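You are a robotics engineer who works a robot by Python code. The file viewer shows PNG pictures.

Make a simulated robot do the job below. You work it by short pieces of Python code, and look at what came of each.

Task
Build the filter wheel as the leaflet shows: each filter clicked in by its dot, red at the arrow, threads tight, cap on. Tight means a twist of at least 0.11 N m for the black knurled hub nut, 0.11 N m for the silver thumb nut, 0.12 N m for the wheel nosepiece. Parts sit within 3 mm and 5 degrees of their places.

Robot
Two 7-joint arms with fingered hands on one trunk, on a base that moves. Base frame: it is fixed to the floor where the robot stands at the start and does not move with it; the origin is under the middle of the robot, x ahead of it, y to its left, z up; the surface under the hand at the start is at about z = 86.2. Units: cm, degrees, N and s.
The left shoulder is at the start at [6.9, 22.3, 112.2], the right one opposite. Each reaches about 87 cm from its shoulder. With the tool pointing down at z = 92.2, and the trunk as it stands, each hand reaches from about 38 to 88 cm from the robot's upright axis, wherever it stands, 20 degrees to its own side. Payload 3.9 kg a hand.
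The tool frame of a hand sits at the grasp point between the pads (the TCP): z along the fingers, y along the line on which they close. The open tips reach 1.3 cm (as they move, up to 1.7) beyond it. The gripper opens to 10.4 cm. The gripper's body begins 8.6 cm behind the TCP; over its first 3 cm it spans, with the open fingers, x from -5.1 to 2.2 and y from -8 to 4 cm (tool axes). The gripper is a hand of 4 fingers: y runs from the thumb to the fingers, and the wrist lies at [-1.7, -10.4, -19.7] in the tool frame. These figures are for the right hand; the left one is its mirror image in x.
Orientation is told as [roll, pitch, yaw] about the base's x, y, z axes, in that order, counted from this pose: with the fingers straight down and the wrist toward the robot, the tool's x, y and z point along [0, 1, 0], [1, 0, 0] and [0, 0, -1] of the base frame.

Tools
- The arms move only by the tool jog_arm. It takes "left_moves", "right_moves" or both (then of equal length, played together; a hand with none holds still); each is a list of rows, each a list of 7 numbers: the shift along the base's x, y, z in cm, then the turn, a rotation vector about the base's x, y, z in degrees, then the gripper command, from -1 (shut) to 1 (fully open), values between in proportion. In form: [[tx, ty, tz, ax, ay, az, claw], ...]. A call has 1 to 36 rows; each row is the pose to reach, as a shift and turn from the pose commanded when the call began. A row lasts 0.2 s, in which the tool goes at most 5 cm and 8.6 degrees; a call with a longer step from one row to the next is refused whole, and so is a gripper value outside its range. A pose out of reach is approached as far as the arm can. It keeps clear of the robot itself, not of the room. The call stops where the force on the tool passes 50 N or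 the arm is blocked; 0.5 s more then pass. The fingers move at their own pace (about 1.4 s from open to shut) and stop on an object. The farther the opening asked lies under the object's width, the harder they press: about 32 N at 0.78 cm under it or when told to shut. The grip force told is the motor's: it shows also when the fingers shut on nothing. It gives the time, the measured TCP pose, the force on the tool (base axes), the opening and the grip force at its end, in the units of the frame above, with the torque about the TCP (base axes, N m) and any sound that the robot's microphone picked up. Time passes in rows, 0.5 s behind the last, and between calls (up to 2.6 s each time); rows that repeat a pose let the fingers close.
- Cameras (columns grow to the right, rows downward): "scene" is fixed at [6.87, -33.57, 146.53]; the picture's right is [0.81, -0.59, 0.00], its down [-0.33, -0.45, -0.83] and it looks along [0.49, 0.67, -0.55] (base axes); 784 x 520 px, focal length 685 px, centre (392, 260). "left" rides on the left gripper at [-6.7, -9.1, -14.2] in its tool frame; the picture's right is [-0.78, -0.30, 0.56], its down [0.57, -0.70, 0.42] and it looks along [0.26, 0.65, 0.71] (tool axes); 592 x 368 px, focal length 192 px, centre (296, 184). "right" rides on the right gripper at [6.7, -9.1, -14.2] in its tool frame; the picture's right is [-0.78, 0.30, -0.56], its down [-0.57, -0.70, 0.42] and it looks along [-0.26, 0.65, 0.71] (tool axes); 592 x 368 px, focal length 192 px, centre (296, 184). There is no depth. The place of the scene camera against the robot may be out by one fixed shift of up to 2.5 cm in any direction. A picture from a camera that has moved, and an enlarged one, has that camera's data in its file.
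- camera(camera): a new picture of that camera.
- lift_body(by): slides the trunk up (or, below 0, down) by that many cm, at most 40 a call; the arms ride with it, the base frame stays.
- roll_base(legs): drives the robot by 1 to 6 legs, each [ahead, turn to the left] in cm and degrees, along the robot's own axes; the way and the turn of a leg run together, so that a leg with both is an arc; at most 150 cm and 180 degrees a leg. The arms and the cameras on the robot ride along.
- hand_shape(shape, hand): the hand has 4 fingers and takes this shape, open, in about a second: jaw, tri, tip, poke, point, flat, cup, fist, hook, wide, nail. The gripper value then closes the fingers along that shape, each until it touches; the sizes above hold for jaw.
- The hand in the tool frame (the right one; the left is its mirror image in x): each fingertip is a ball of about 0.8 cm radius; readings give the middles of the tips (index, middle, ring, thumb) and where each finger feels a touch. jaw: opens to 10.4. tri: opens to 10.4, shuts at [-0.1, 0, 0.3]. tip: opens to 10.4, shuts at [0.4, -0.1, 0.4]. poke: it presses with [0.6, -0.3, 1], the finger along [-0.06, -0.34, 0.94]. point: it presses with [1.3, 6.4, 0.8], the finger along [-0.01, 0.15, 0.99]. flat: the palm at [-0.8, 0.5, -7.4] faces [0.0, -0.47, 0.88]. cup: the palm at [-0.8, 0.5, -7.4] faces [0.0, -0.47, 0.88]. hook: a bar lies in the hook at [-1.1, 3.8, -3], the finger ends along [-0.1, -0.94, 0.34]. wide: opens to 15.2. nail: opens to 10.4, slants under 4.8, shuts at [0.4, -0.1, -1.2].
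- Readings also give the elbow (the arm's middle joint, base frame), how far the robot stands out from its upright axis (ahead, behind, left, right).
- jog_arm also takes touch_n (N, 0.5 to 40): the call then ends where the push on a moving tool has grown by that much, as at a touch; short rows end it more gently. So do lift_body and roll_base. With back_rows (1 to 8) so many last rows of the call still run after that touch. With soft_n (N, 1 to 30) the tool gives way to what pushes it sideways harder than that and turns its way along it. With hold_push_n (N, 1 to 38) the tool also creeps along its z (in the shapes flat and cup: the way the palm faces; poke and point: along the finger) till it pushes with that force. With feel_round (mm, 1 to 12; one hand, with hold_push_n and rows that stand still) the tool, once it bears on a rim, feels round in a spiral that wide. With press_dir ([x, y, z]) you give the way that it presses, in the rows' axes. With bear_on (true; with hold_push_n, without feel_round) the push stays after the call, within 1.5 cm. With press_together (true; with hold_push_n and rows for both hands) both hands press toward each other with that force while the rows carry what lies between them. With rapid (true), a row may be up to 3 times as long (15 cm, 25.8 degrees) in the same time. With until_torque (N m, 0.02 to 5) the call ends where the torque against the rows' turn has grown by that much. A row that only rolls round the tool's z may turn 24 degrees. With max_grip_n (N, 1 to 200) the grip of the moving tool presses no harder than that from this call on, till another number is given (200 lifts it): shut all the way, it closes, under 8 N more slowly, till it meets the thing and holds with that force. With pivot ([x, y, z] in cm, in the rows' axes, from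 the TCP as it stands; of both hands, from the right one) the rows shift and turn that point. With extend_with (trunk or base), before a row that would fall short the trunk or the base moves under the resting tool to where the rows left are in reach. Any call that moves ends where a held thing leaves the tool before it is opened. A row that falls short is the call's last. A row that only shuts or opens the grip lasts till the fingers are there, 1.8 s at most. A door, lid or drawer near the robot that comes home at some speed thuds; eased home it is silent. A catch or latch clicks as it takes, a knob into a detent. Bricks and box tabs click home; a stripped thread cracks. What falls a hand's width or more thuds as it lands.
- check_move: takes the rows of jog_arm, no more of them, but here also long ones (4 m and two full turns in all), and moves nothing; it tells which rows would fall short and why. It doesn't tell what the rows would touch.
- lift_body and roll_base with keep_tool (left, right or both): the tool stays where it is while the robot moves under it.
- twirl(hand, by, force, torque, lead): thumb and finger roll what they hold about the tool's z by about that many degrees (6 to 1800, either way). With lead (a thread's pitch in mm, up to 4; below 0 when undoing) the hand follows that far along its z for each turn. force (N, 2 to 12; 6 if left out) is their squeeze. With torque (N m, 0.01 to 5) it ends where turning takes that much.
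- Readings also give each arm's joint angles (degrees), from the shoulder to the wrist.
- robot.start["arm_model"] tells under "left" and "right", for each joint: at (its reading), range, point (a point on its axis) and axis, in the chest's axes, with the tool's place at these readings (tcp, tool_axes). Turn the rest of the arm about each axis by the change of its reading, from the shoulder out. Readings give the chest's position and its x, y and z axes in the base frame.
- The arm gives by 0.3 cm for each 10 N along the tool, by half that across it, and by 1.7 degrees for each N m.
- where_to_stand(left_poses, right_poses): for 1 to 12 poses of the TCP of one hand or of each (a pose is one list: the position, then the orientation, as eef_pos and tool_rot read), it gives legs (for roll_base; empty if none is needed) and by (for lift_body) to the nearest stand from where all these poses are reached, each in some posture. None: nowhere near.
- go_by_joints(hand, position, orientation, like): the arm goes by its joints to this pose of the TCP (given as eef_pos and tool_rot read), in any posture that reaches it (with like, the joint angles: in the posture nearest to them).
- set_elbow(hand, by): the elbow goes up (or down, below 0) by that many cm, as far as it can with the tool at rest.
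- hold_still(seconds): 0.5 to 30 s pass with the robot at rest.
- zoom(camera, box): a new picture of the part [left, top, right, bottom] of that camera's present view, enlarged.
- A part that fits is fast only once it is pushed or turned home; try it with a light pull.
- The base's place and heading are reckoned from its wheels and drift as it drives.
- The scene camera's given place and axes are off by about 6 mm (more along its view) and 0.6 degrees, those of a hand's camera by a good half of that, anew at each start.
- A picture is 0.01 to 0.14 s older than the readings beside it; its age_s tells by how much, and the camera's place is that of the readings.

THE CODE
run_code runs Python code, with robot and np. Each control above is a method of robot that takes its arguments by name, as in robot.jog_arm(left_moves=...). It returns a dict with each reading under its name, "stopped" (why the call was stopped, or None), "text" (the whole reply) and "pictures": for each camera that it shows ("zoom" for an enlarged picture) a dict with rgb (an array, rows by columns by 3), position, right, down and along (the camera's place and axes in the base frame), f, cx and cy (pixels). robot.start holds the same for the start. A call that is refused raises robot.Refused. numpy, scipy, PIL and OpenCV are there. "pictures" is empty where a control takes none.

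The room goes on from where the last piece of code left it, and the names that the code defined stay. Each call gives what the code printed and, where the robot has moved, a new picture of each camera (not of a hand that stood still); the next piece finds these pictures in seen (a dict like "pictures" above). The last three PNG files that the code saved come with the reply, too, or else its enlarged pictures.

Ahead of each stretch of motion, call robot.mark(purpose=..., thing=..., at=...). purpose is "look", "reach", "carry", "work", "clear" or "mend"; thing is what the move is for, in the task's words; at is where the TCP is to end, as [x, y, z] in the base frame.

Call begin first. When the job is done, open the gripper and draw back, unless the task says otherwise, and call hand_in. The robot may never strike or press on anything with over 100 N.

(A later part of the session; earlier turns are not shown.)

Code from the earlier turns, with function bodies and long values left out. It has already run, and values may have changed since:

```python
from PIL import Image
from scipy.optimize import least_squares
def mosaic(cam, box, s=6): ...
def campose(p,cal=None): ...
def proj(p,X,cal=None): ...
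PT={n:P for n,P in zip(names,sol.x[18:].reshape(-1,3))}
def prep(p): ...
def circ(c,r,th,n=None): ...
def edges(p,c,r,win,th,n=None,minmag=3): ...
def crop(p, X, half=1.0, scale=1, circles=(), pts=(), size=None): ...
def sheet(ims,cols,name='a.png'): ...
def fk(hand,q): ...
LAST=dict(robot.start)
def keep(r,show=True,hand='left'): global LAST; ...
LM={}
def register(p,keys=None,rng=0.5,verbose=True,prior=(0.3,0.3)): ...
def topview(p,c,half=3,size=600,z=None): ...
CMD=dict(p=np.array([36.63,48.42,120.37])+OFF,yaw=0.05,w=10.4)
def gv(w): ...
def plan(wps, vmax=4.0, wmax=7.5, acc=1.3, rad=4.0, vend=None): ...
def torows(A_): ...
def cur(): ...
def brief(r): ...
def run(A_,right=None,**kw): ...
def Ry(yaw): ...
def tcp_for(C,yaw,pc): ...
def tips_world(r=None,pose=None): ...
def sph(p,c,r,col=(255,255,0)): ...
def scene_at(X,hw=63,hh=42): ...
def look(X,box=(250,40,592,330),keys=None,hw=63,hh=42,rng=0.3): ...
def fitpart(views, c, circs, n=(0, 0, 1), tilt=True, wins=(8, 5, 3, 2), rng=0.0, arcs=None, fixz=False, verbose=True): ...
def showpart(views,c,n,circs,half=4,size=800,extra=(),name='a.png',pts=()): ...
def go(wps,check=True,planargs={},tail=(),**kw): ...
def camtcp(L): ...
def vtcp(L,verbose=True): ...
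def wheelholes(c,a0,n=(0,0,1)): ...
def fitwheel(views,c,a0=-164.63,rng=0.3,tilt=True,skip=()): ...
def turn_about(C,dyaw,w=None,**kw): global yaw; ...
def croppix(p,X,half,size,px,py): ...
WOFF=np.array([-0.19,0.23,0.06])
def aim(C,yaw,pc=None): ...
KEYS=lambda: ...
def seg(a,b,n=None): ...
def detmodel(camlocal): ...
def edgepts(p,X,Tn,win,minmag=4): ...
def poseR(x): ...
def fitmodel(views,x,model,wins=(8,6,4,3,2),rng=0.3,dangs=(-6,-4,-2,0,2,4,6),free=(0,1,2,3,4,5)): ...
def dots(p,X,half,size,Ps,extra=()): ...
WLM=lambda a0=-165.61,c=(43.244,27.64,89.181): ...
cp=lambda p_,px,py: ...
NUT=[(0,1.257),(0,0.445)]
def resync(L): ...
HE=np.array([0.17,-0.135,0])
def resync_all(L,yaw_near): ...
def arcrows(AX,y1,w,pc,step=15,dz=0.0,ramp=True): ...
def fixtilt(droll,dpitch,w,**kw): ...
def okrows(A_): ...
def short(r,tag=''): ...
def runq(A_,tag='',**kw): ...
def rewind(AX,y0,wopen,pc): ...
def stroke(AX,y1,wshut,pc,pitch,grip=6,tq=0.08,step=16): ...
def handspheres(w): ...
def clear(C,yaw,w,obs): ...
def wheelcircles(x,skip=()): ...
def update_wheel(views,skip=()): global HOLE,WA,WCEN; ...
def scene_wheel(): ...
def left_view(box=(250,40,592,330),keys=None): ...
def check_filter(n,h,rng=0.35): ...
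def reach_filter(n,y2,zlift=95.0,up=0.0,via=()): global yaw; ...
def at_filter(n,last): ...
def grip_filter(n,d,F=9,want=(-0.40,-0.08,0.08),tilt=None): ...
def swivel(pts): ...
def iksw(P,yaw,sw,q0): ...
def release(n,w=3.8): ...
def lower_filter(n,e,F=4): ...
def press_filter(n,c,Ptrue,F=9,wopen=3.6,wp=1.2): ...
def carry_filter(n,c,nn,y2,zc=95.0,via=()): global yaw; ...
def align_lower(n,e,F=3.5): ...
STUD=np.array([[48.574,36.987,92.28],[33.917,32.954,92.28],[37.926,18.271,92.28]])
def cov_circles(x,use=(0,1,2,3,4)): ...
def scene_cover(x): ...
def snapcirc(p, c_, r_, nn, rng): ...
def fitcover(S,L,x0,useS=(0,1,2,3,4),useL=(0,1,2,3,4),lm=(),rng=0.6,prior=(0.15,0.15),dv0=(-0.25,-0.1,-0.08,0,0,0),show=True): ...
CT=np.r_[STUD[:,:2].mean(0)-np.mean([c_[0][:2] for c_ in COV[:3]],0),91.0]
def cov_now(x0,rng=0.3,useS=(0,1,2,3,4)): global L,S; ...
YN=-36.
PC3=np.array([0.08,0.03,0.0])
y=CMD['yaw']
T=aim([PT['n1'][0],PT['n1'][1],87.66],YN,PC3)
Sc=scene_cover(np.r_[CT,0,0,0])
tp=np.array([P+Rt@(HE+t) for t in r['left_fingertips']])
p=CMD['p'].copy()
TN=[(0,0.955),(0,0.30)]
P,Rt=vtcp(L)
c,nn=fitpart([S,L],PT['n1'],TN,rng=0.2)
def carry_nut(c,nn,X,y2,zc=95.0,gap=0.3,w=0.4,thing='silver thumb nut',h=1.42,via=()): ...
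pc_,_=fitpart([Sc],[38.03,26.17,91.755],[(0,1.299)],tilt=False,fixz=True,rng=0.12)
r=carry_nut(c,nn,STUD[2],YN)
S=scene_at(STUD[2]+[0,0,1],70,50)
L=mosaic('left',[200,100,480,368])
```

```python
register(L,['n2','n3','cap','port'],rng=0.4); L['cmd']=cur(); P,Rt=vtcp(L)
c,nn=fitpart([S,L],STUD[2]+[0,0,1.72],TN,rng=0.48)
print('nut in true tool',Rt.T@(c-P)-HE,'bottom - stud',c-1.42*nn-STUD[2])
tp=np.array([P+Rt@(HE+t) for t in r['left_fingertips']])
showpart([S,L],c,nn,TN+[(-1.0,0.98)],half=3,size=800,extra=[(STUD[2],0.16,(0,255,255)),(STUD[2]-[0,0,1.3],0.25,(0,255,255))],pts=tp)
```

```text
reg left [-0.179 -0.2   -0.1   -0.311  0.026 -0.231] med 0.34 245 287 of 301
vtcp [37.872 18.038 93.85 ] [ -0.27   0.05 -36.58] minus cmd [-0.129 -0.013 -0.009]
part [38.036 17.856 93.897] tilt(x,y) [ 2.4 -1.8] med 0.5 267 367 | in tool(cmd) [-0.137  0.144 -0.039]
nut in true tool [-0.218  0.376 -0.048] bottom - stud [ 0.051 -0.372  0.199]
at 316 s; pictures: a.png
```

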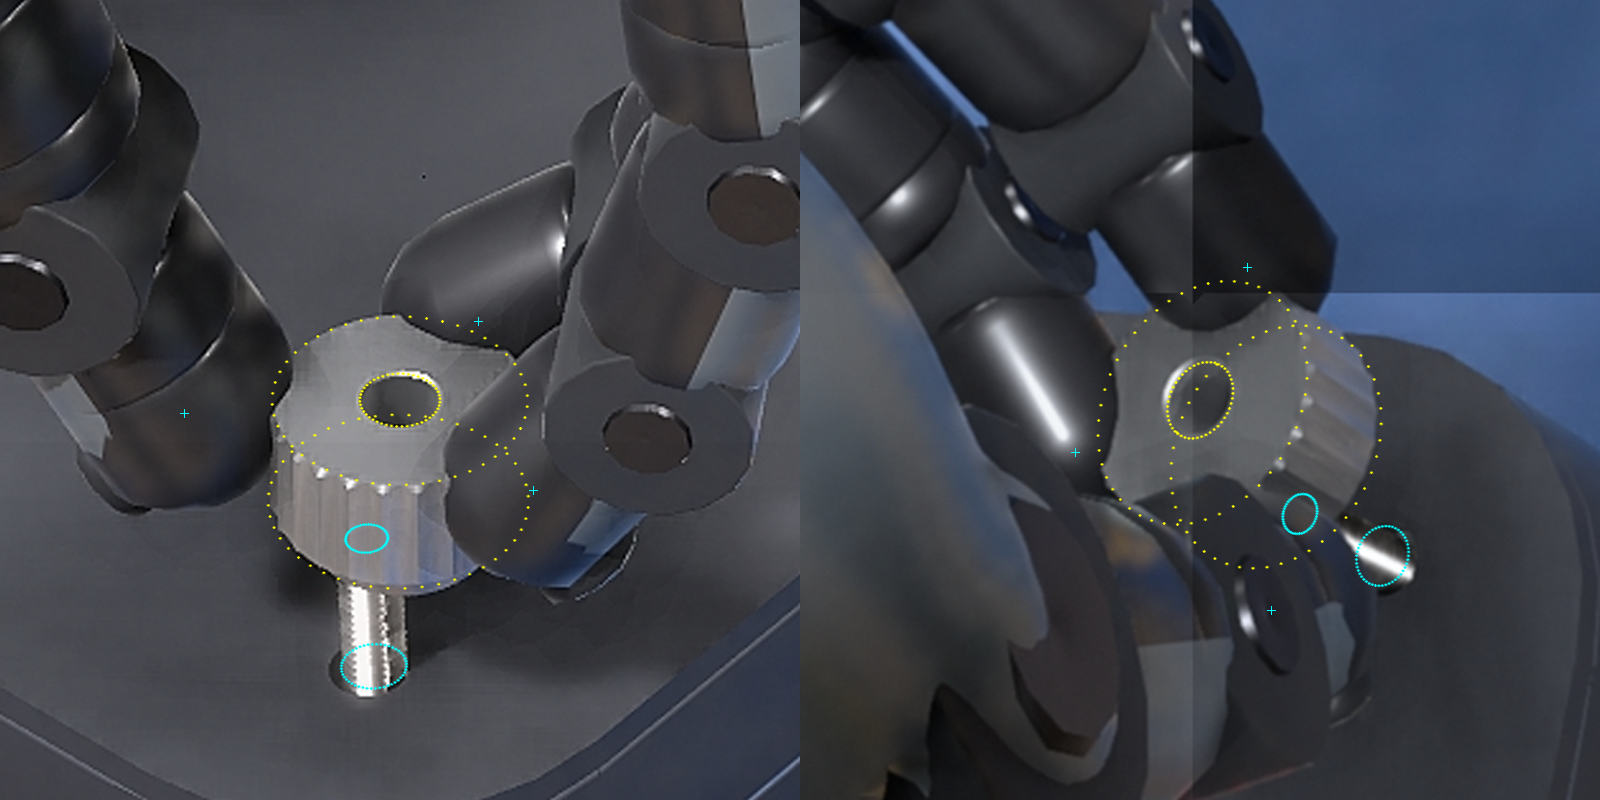

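```python
def check_nut(X,c0,keys,rng=0.3,box=(220,100,400,368)):
    global S,L,P,Rt
    dv=L['dv'].copy(); S=scene_at(X+[0,0,0.5],66,44); L=mosaic('left',list(box)); L['dv']=np.r_[dv[:3],0,0,0]; register(L,keys,rng=0.28); L['cmd']=cur(); P,Rt=vtcp(L)
    c,nn=fitpart([S,L],c0,TN,rng=rng); e=c-1.42*nn-X
    print('nut in true tool',Rt.T@(c-P)-HE,'bottom - stud tip',e,'top',c[2].round(3))
    tp=np.array([P+Rt@(HE+t) for t in LAST['left_fingertips']])
    showpart([S,L],c,nn,TN+[(-1.0,0.98)],half=3,size=700,extra=[(X,0.16,(0,255,255)),(X-[0,0,1.3],0.25,(0,255,255))],pts=tp)
    return c,nn,e
e=c-1.42*nn-STUD[2]
d=-0.92*np.r_[e[:2],0]; p=CMD['p']+d
r=run([[*(CMD['p']+0.6*d),YN,0.4],[*p,YN,0.4]],max_grip_n=5)
c,nn,e=check_nut(STUD[2],c+d,['n2','n3','cap','port'])
```

```text
t 316.4 stop None | pos(w) [37.98 18.4  93.86] rot [0.0, 0.2, -36.5] | cmd [37.954 18.393 93.858] -36.0 | F [-0.3, -0.6, 0.2] T [0.01, 0.01, 0.02] | w 0.96 gf 2.8
    left_fingertips: [[-0.76, 1.43, 0.45], [1.13, 0.87, 0.32], [2.9, -0.57, -6.03], [0.1, -1.38, 0.26]]
    left_touch: [[-0.68, 1.21, 0.36], [0.72, 0.7, 0.84], -, [-0.13, -0.73, 0.26]]
    left_joint angles: [18.7, 76.1, -16.2, 138.9, 69.8, -66.3, 22.8]
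    left joints allow a turn about the tool's z of: [210.0, -130.0]
reg left [-0.212 -0.094 -0.142 -0.349 -0.048 -0.216] med 0.34 250 281 of 301
vtcp [37.868 18.522 93.828] [ -0.36  -0.   -36.61] minus cmd [-0.086  0.128 -0.031]
part [37.961 18.351 93.792] tilt(x,y) [ 3.7 -3.3] med 0.46 296 367 | in tool(cmd) [-0.03   0.031  0.067]
nut in true tool [-0.252  0.312  0.036] bottom - stud tip [-0.057  0.162  0.097] top 93.792
at 316 s; pictures: scene, left, a.png
```

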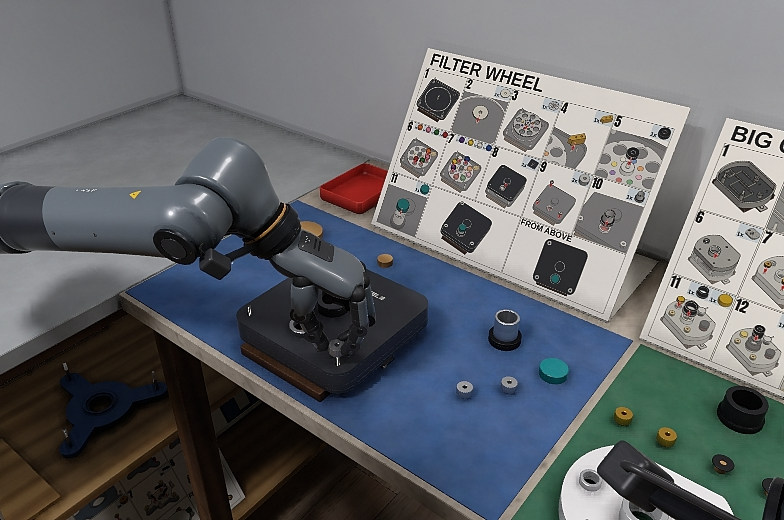

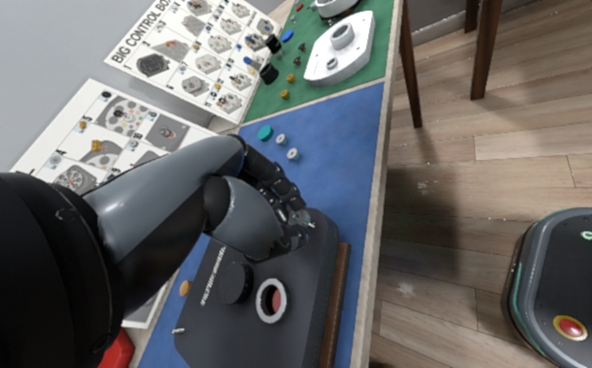

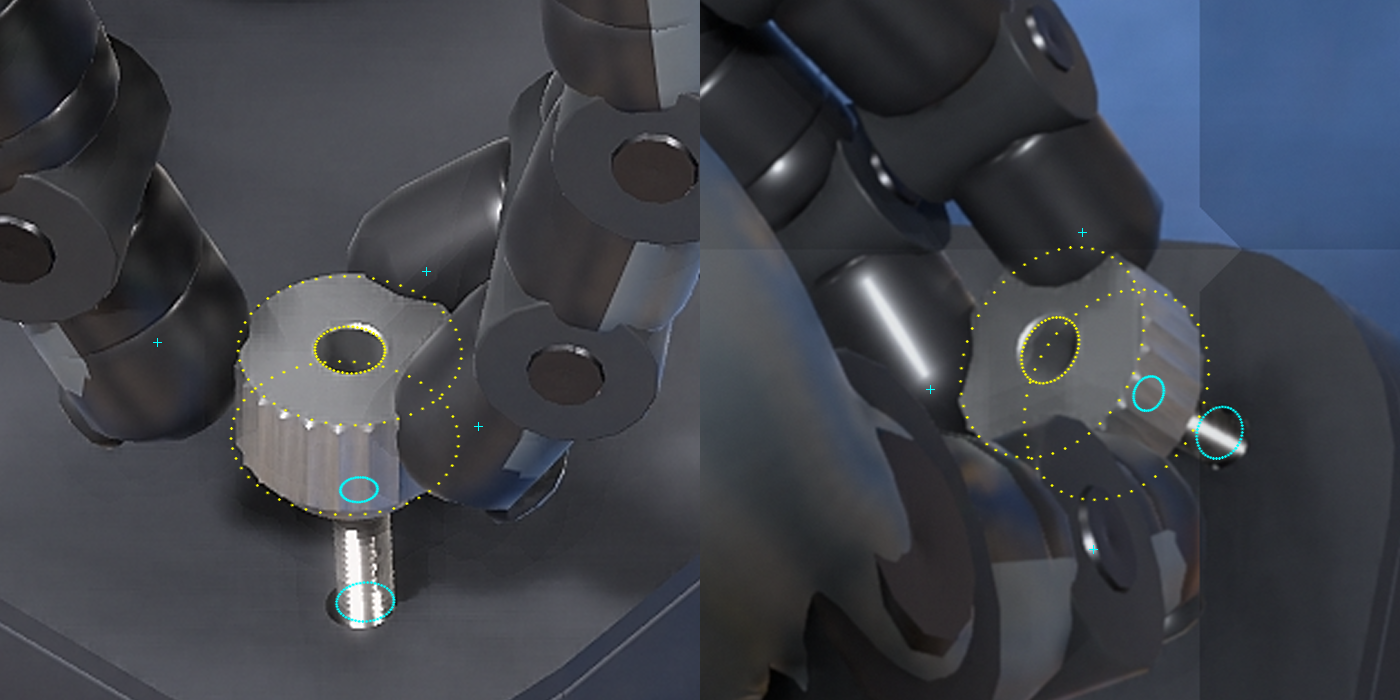

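```python
d=np.array([0.04,-0.125,0.04]); p=CMD['p']+d
rows=[[*p,YN,0.4]]*2+[[p[0],p[1],p[2]-dz,YN,0.4] for dz in (0.12,0.25,0.4,0.55,0.7,0.85,1.0)]
r=run(rows,touch_n=3.5)
dz=r['left_eef_pos'][2]-93.86
c,nn,e=check_nut(STUD[2],np.r_[STUD[2][:2],c[2]+dz],['n2','n3','cap','port'],rng=0.24)
```

```text
t 318.5 stop None | pos(w) [37.97 18.24 92.88] rot [-0.1, 0.2, -36.4] | cmd [37.994 18.268 92.898] -36.0 | F [-0.6, 1.2, 0.2] T [0.02, -0.03, -0.01] | w 0.94 gf 3.1
    left_fingertips: [[-0.76, 1.43, 0.45], [1.13, 0.87, 0.32], [2.93, -0.61, -6.01], [0.1, -1.38, 0.26]]
    left_touch: [[-0.73, 1.06, 0.43], [0.68, 0.72, 0.51], -, [0.01, -0.65, 0.32]]
    left_joint angles: [18.2, 75.4, -17.8, 138.8, 67.6, -65.5, 23.1]
    left joints allow a turn about the tool's z of: [210.0, -130.0]
reg left [-0.214 -0.086 -0.108 -0.089  0.085 -0.101] med 0.24 251 285 of 301
vtcp [37.862 18.346 92.775] [ -0.19   0.09 -36.56] minus cmd [-0.132  0.077 -0.123]
part [37.93  18.23  92.758] tilt(x,y) [ 1.5 -6.2] med 0.42 306 377 | in tool(cmd) [-0.069 -0.029  0.14 ]
nut in true tool [-0.223  0.259  0.017] bottom - stud tip [-0.033  0.112 -0.933] top 92.758
at 319 s; pictures: scene, left, a.png
```

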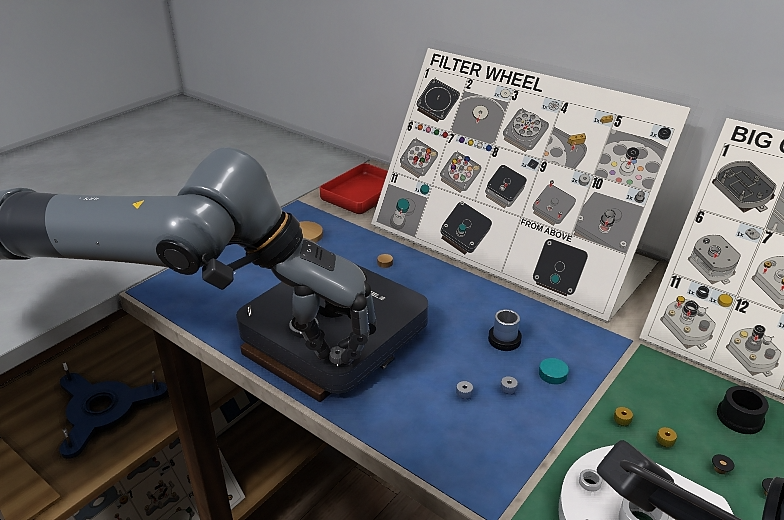

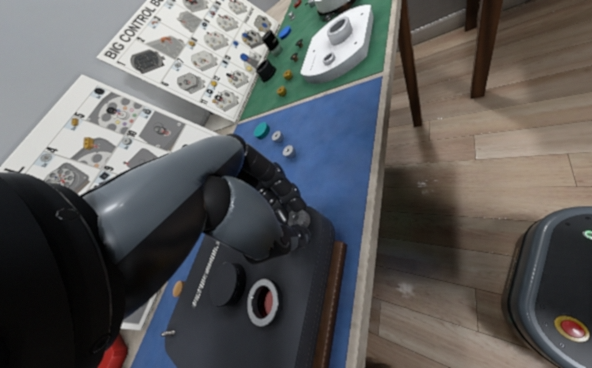

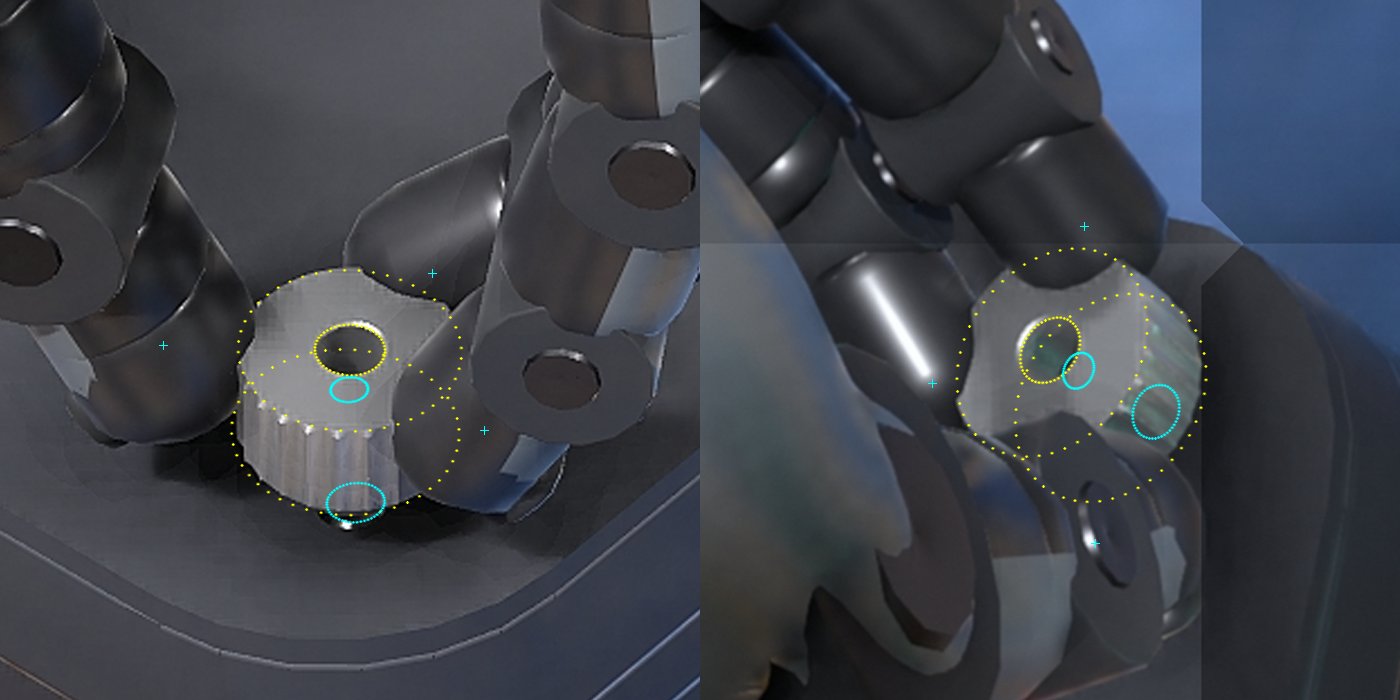

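```python
PC3=np.array([0.03,0.10,0.0]); AX=STUD[2].copy()
robot.mark(purpose='work',thing='silver thumb nut',at=[38.1,18.0,92.4])
A_=[[*CMD['p'],CMD['yaw'],2.8]]+arcrows(AX,30,2.8,PC3,step=18,dz=-0.25)
assert okrows(A_); r=runq(A_,'back')
def nut_state(X,keys,c0=None,rng=0.2,box=(220,60,480,368)):
    global S,L,P,Rt
    S=scene_at(X,66,44); L=mosaic('left',list(box)); L['dv']=np.r_[-0.22,-0.12,-0.1,0,0,0]; register(L,keys,rng=0.36); L['cmd']=cur(); P,Rt=vtcp(L)
    c,nn=fitpart([S,L],np.r_[X[:2],92.65] if c0 is None else c0,TN,rng=rng)
    print('nut in true tool',Rt.T@(c-P)-HE,'off stud',c[:2]-X[:2],'top',c[2].round(3))
    tp=np.array([P+Rt@(HE+t) for t in LAST['left_fingertips']])
    showpart([S,L],c,nn,TN+[(-1.0,0.98)],half=3,size=700,extra=[(X,0.16,(0,255,255))],pts=tp)
    return c,nn
c,nn=nut_state(AX,['n2','n3','cap','port','nose'])
```

```text
back t 321.4 | stop None | rot [0.0, 0.0, 30.0] F [-0.1, -0.7, -1.0] T [0.03, 0.0, -0.01] w 2.78 gf 0.1 q [34.8, 57.7, -41.2, 139.8, 32.3, -111.9, 93.7] []
reg left [-0.25  -0.133 -0.097 -0.138  0.048 -0.109] med 0.13 155 165 of 240
vtcp [38.087 18.211 92.553] [ 0.04 -0.03 30.01] minus cmd [ 0.042  0.246 -0.096]
part [37.943 18.309 92.697] tilt(x,y) [-0.6  0.1] med 0.4 300 444 | in tool(cmd) [ 0.348  0.084 -0.048]
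nut in true tool [-0.014  0.06  -0.144] off stud [0.017 0.038] top 92.697
at 321 s; pictures: scene, left, a.png
```

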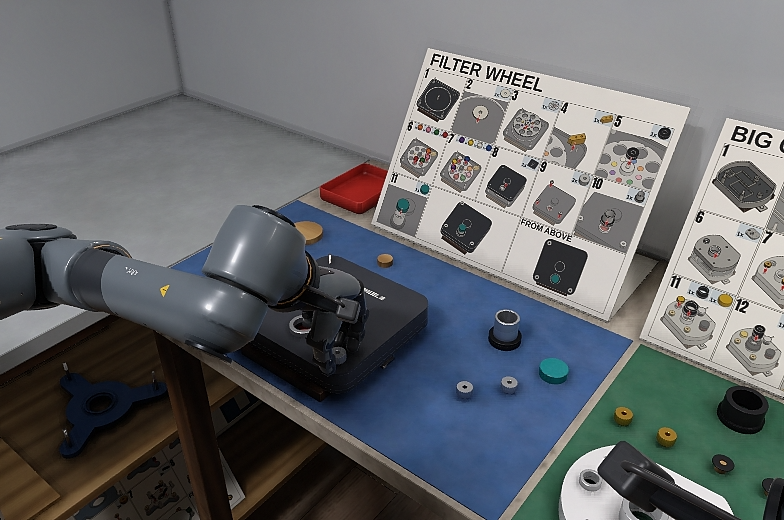

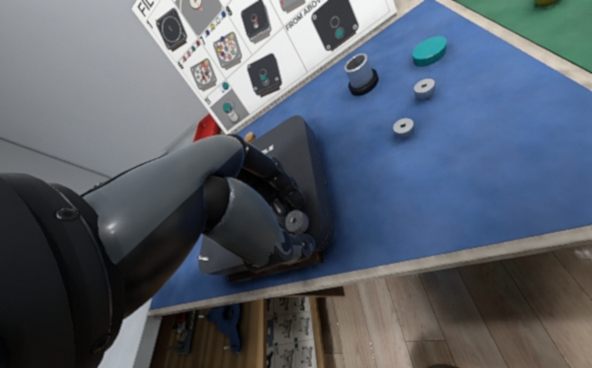

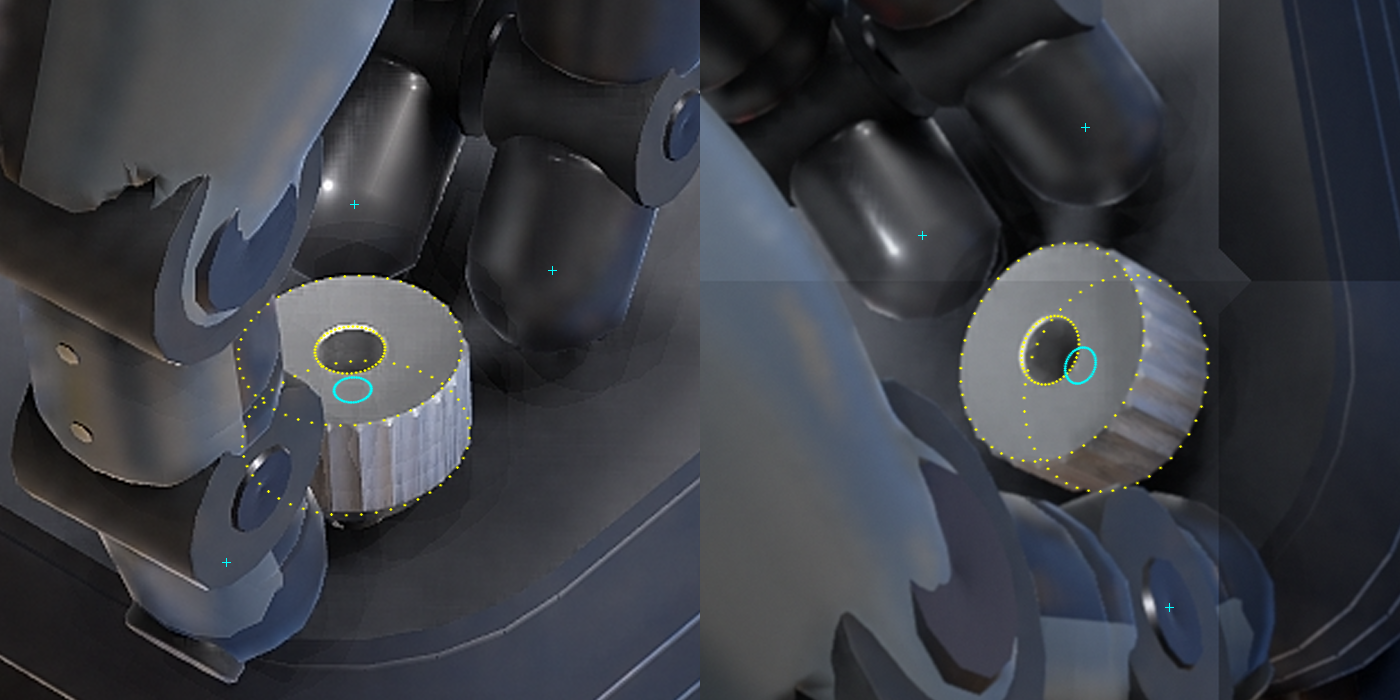

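```python
AX=np.array([37.935,18.29,92.28])
r=stroke(AX,-200,0.6,PC3,0.09,grip=10,tq=0.08,step=18)
print(r['left_fingertips'],r['left_touch'])
if r['stopped']: print(r['text'])
L0_=mosaic('left',[200,120,400,320]); S=scene_at(AX,66,44); L0_['dv']=np.r_[-0.22,-0.12,-0.1,0,0,0]
sheet([crop(p_,np.r_[AX[:2],92.65],3,size=700,circles=[(np.r_[AX[:2],92.697],0.955)]) for p_ in (S,L0_)],2)
```

```text
turn t 325.7 | stop None | rot [0.0, 0.0, 159.5] F [3.0, -2.5, 0.1] T [-0.01, -0.03, 0.0] w 1.53 gf 9.7 q [82.0, 56.8, -73.9, 100.1, 119.4, -115.2, -135.8] []
[[-0.77, 1.36, 0.27], [1.12, 1.28, 0.2], [3.02, -0.41, -6.35], [-0.02, -1.54, 0.21]] [[-0.49, 0.93, 0.28], [0.67, 0.88, 0.31], None, [-0.07, -0.91, 0.14]]
at 326 s; pictures: scene, left, a.png
```

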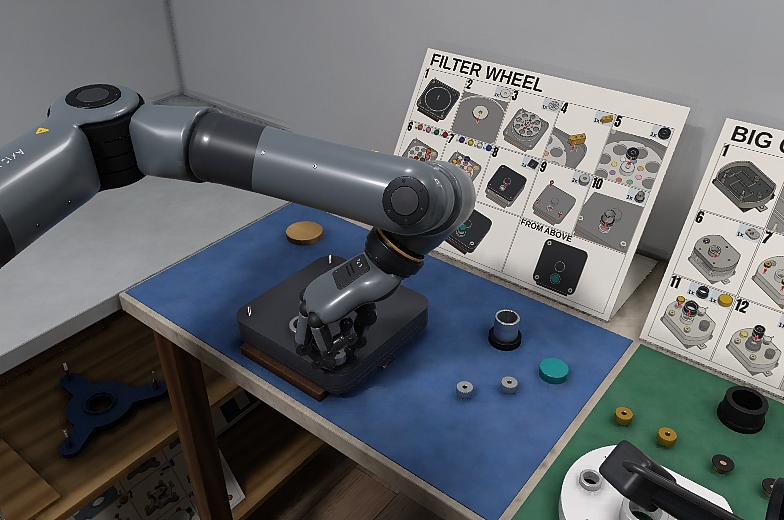

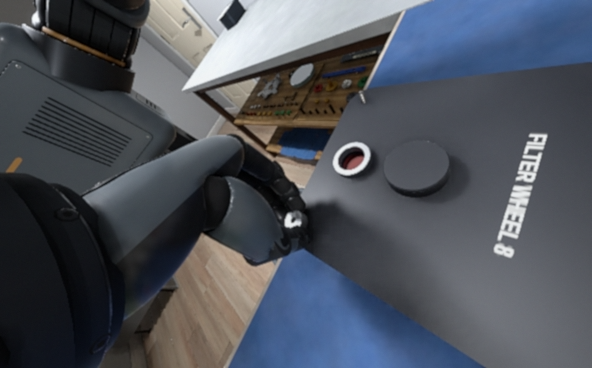

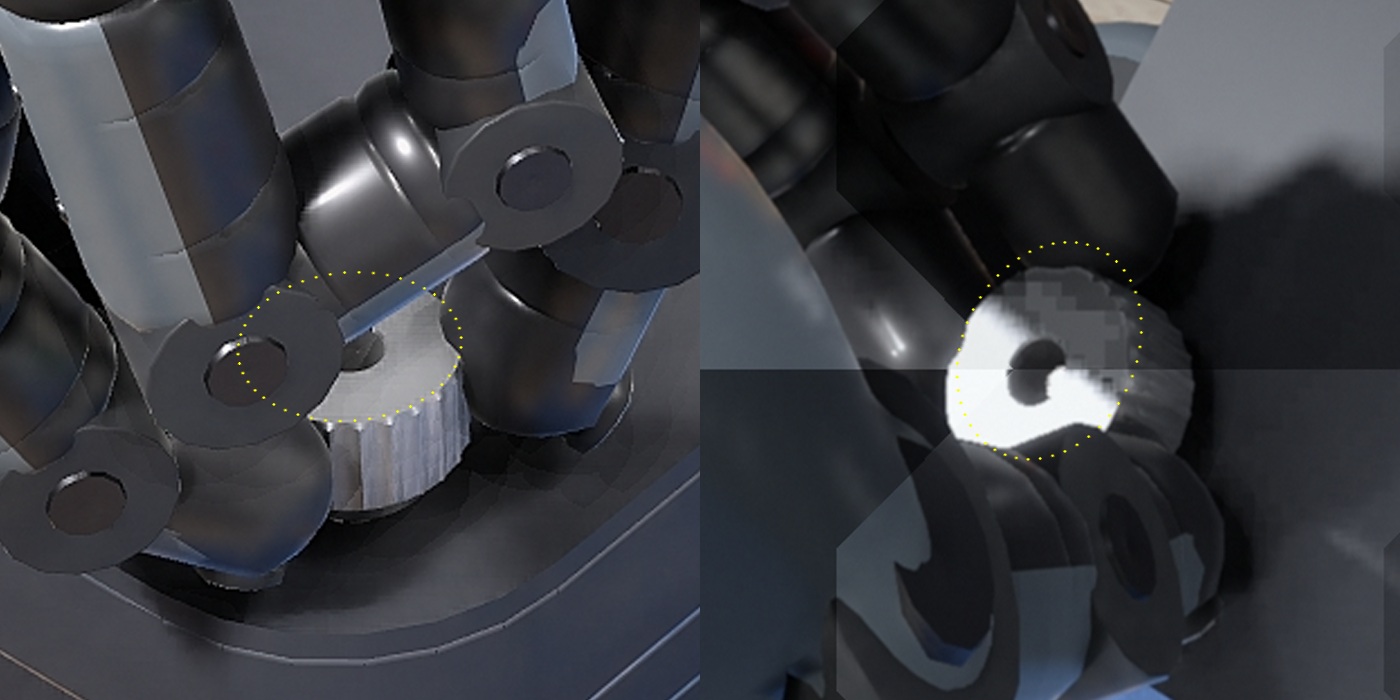

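```python
def nut_top(X,z0,circs=None,S_=None):
    S_=S_ or scene_at(np.r_[X[:2],z0],66,44); circs=circs or TN; th=np.radians(np.arange(0,360,4.)); x=np.r_[0,z0]
    v_=(X-campose(S_)[0])[:2]; v_/=np.linalg.norm(v_); s_=np.array([-v_[1],v_[0]])
    C=lambda x:np.r_[X[:2]+x[0]*s_,x[1]]
    for w in (7,4,3,2):
        E=[(dz,r_,edges(S_,C(x)+[0,0,dz],r_,w,th,minmag=8)) for dz,r_ in circs]
        s=least_squares(lambda y:np.concatenate([np.sum((proj(S_,circ(C(y)+[0,0,dz],r_,e_[0]))-e_[1])*e_[2],1) for dz,r_,e_ in E]),x,loss='cauchy',f_scale=0.6); x=s.x
    print('   top z',x[1].round(3),'side',x[0].round(3),(abs(s.fun)<1).sum(),len(s.fun))
    return x[1],crop(S_,np.r_[X[:2],z0],2.2,size=500,circles=[(C(x)+[0,0,dz],r_) for dz,r_ in circs])
AXN=np.array([37.943,18.309,92.28])
r=rewind(AX,25,2.8,PC3); z1,im=nut_top(AXN,92.65); sheet([im],1)
```

```text
back t 331.1 | stop None | rot [-0.2, 0.1, 24.6] F [-0.5, -0.4, -0.2] T [-0.01, 0.03, -0.01] w 2.71 gf 0.1 q [35.8, 63.6, -42.1, 141.6, 36.0, -104.9, 92.0] []
   top z 92.648 side -0.011 115 165
at 331 s; pictures: scene, left, a.png
```

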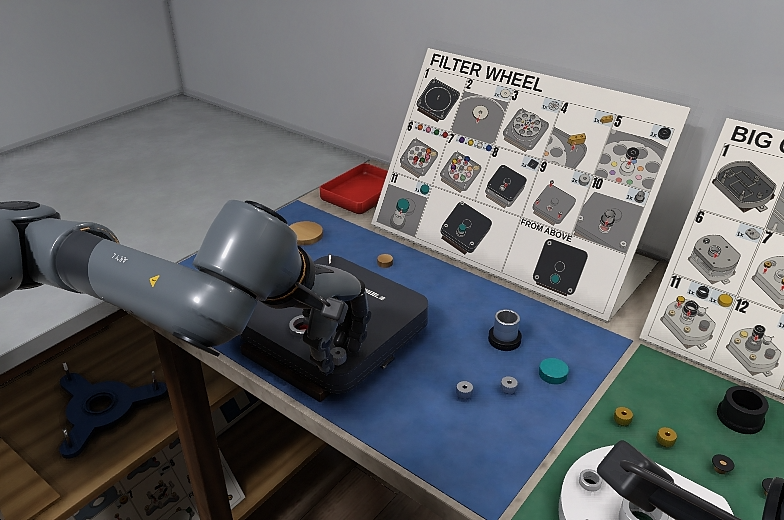

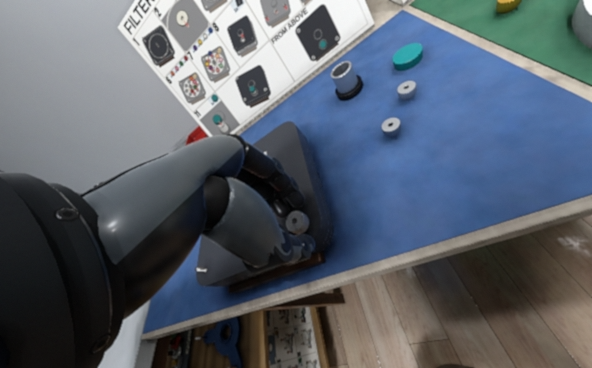

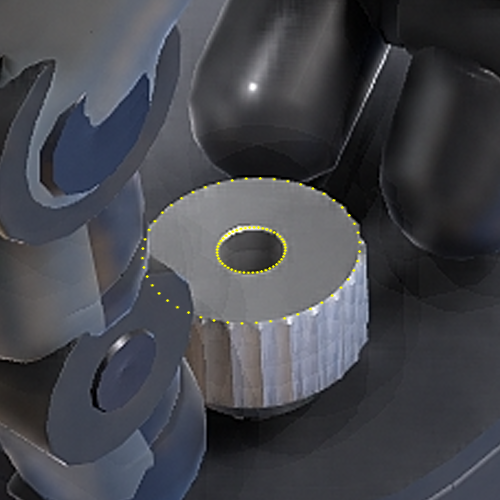

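```python
ZS=[92.697,z1]; ims=[]
for k in range(4):
    near=ZS[-1]<92.53
    r=stroke(AX,-190,0.6,PC3,0.08,grip=15 if near else 10,tq=0.08,step=20)
    if r['stopped']: print(r['text']); break
    r=rewind(AX,25,2.8,PC3); z,im=nut_top(AXN,ZS[-1]-0.047); ZS.append(z); ims.append(im)
    if ZS[-2]-ZS[-1]<0.03: break
print(np.round(ZS,3)); sheet(ims,2)
```

```text
turn t 335.0 | stop None | rot [0.1, 0.1, 169.9] F [-1.4, 1.0, -0.6] T [0.0, 0.03, -0.02] w 1.21 gf 10.6 q [77.3, 57.4, -67.7, 98.7, 120.8, -115.0, -126.5] []
back t 339.9 | stop None | rot [-0.1, 0.0, 25.0] F [0.5, -0.3, 0.2] T [-0.03, 0.0, -0.03] w 2.77 gf 0.1 q [36.3, 63.7, -42.5, 141.6, 36.2, -105.3, 92.5] []
   top z 92.601 side -0.009 122 165
turn t 343.9 | stop None | rot [-0.2, -0.1, 169.4] F [2.2, -1.8, 1.6] T [0.0, 0.0, 0.01] w 1.42 gf 9.9 q [76.8, 56.9, -67.6, 98.6, 120.2, -115.3, -126.6] []
back t 348.9 | stop None | rot [0.1, 0.1, 24.7] F [0.2, -0.1, -0.1] T [-0.02, 0.0, 0.01] w 2.85 gf 0.0 q [35.7, 63.2, -42.4, 141.4, 35.3, -105.3, 91.9] []
   top z 92.556 side -0.015 118 167
turn t 352.8 | stop None | rot [0.0, -0.2, 169.7] F [0.2, -1.1, 0.4] T [0.02, 0.02, 0.05] w 1.23 gf 7.2 q [77.1, 57.1, -67.6, 98.5, 120.6, -115.2, -126.6] []
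back t 357.8 | stop None | rot [-0.3, 0.2, 25.1] F [0.1, -0.1, 0.2] T [-0.02, 0.03, 0.0] w 2.73 gf 0.1 q [34.9, 62.5, -41.5, 141.4, 35.0, -105.8, 91.7] []
   top z 92.51 side -0.015 127 166
turn t 361.7 | stop None | rot [0.3, -0.2, 169.5] F [-0.5, -2.0, 0.7] T [-0.06, 0.0, 0.05] w 1.19 gf 13.4 q [76.2, 56.8, -67.0, 98.5, 120.0, -115.4, -126.8] []
back t 366.7 | stop None | rot [0.1, 0.0, 24.8] F [0.4, -0.2, 0.2] T [0.01, 0.02, -0.01] w 2.84 gf 0.0 q [35.3, 62.9, -42.4, 141.4, 34.9, -105.5, 91.8] []
   top z 92.46 side -0.01 119 167
[92.697 92.648 92.601 92.556 92.51  92.46 ]
at 367 s; pictures: scene, left, a.png
```

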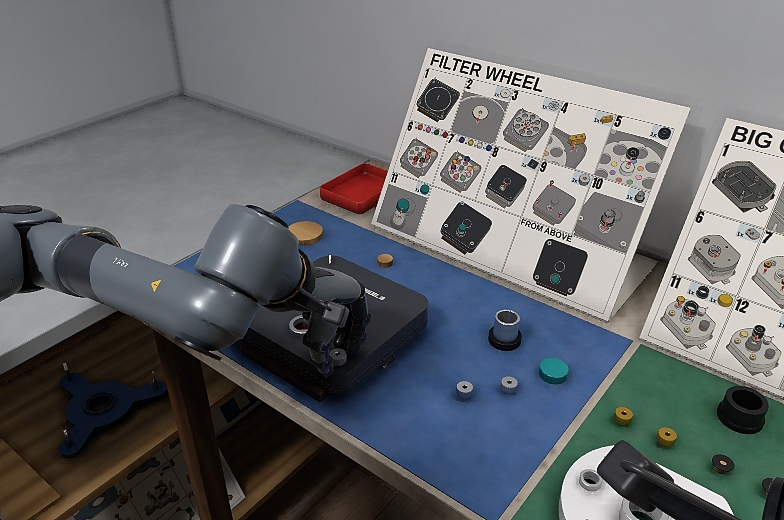

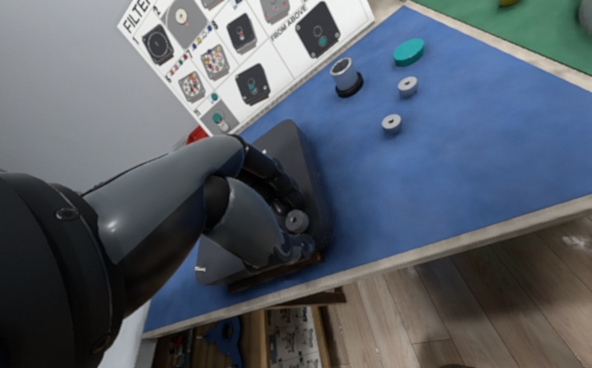

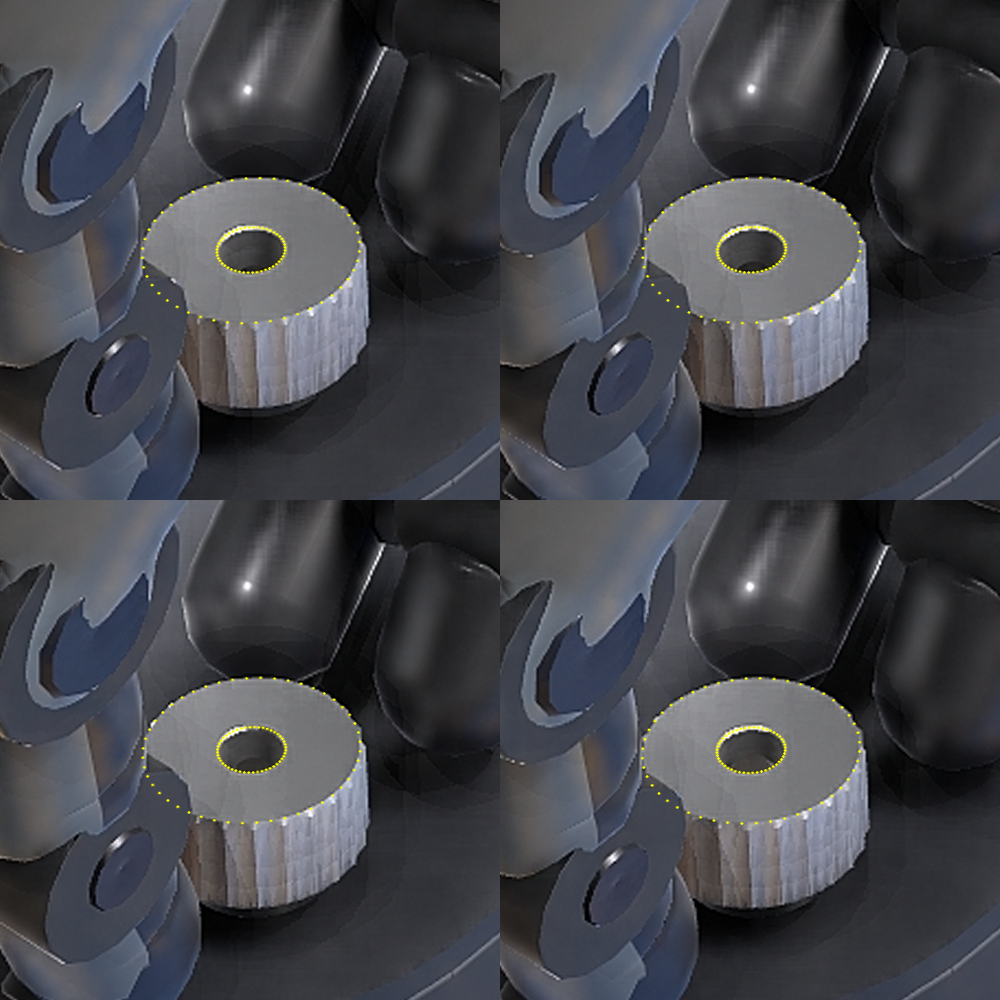

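```python
r=stroke(AX,-190,0.4,PC3,0.08,grip=17,tq=0.075,step=14)
print(r['text'] if r['stopped'] else 'no stop')
z,im=nut_top(AXN,92.42); sheet([im],1)
```

```text
turn t 371.6 | stop None | rot [0.1, -0.1, 169.9] F [1.4, -1.9, 0.1] T [0.01, 0.02, -0.01] w 1.42 gf 16.9 q [80.2, 57.8, -71.5, 98.3, 122.4, -113.2, -127.8] []
no stop
   top z 92.31 side -0.106 46 54
at 372 s; pictures: scene, left, a.png
```

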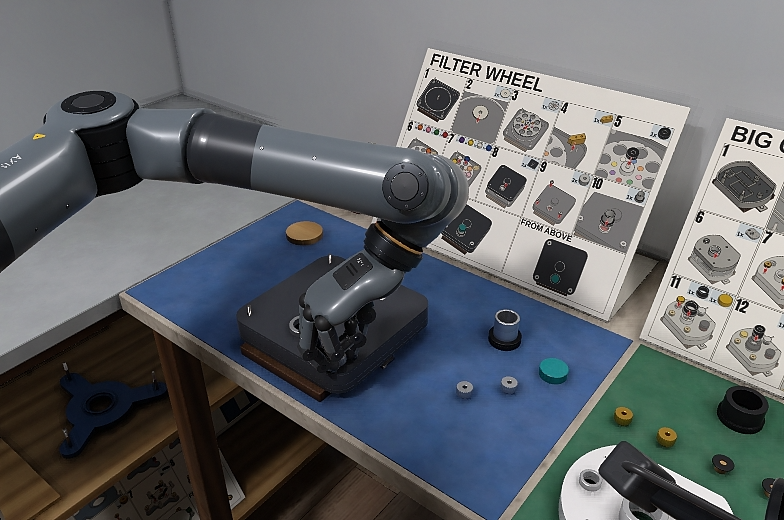

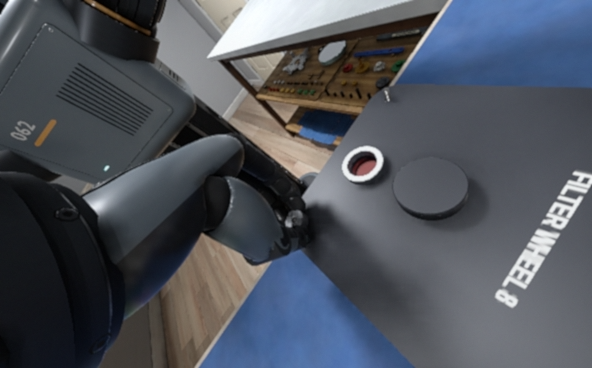

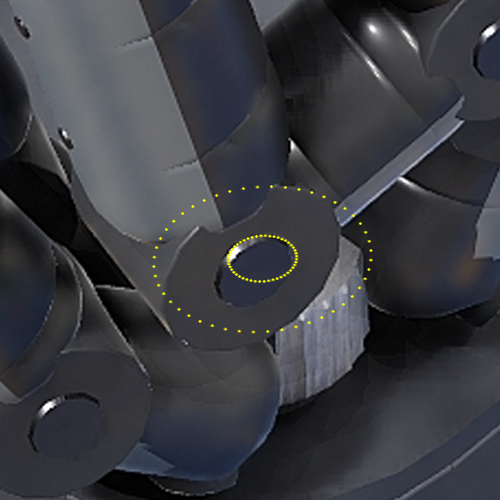

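```python
def rewind(AX,y0,wopen,pc,dz=0.0):
    A_=[[*CMD['p'],CMD['yaw'],wopen]]+arcrows(AX,y0,wopen,pc,step=22,dz=dz)
    assert okrows(A_); return runq(A_,'back')
r=rewind(AX,25,2.8,PC3,dz=0.1); z,im=nut_top(AXN,92.42); ZS.append(z)
r=stroke(AX,-190,0.4,PC3,0.08,grip=17,tq=0.075,step=12)
print(r['text'] if r['stopped'] else 'no stop')
sheet([im],1)
```

```text
back t 376.5 | stop None | rot [-0.1, -0.2, 24.9] F [-0.5, 0.4, 0.6] T [-0.03, -0.04, 0.02] w 2.9 gf 0.1 q [35.4, 62.9, -42.6, 141.4, 34.7, -105.3, 92.2] []
   top z 92.41 side -0.014 116 167
turn t 382.0 | stop None | rot [-0.2, 0.0, 169.8] F [0.3, 0.4, -0.6] T [-0.02, 0.02, 0.01] w 1.34 gf 11.8 q [76.4, 56.9, -67.2, 98.7, 119.9, -115.2, -126.4] []
no stop
at 382 s; pictures: scene, a.png
```

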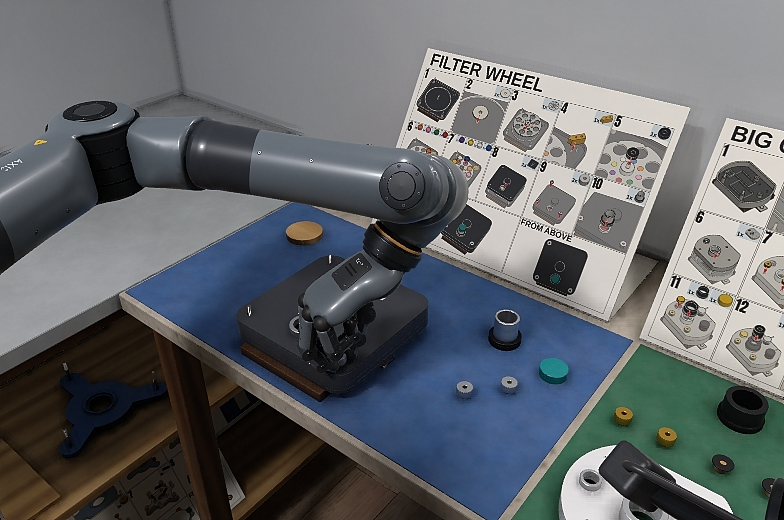

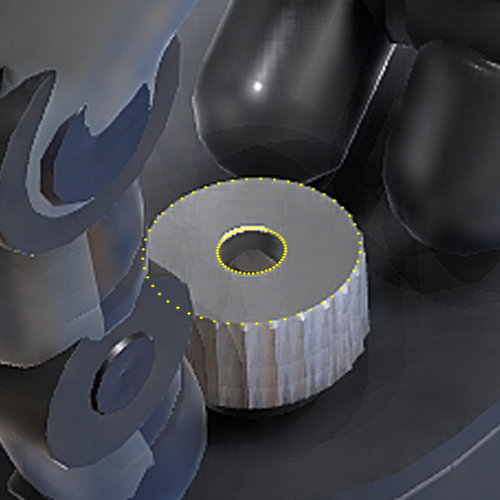

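```python
r=rewind(AX,25,2.8,PC3); z,im=nut_top(AXN,92.37); ZS.append(z); print(np.round(ZS,3))
c,nn=nut_state(AX,['n2','n3','cap','nose'],c0=np.r_[AXN[:2],z],rng=0.08)
```

```text
back t 386.9 | stop None | rot [-0.1, 0.0, 24.7] F [0.0, 0.3, -0.8] T [0.01, 0.0, 0.0] w 2.83 gf 0.0 q [34.8, 62.9, -41.6, 141.5, 35.1, -105.4, 91.4] []
   top z 92.375 side -0.012 117 163
[92.697 92.648 92.601 92.556 92.51  92.46  92.41  92.375]
reg left [-0.111 -0.256 -0.112  0.13   0.018 -0.037] med 0.13 159 174 of 175
vtcp [37.994 18.222 92.395] [ 0.04  0.05 24.6 ] minus cmd [-0.053  0.231 -0.009]
part [37.961 18.321 92.359] tilt(x,y) [-0.4  0.1] med 0.38 331 450 | in tool(cmd) [0.336 0.062 0.046]
nut in true tool [-0.066  0.146  0.037] off stud [0.026 0.031] top 92.359
at 387 s; pictures: scene, left, a.png
```

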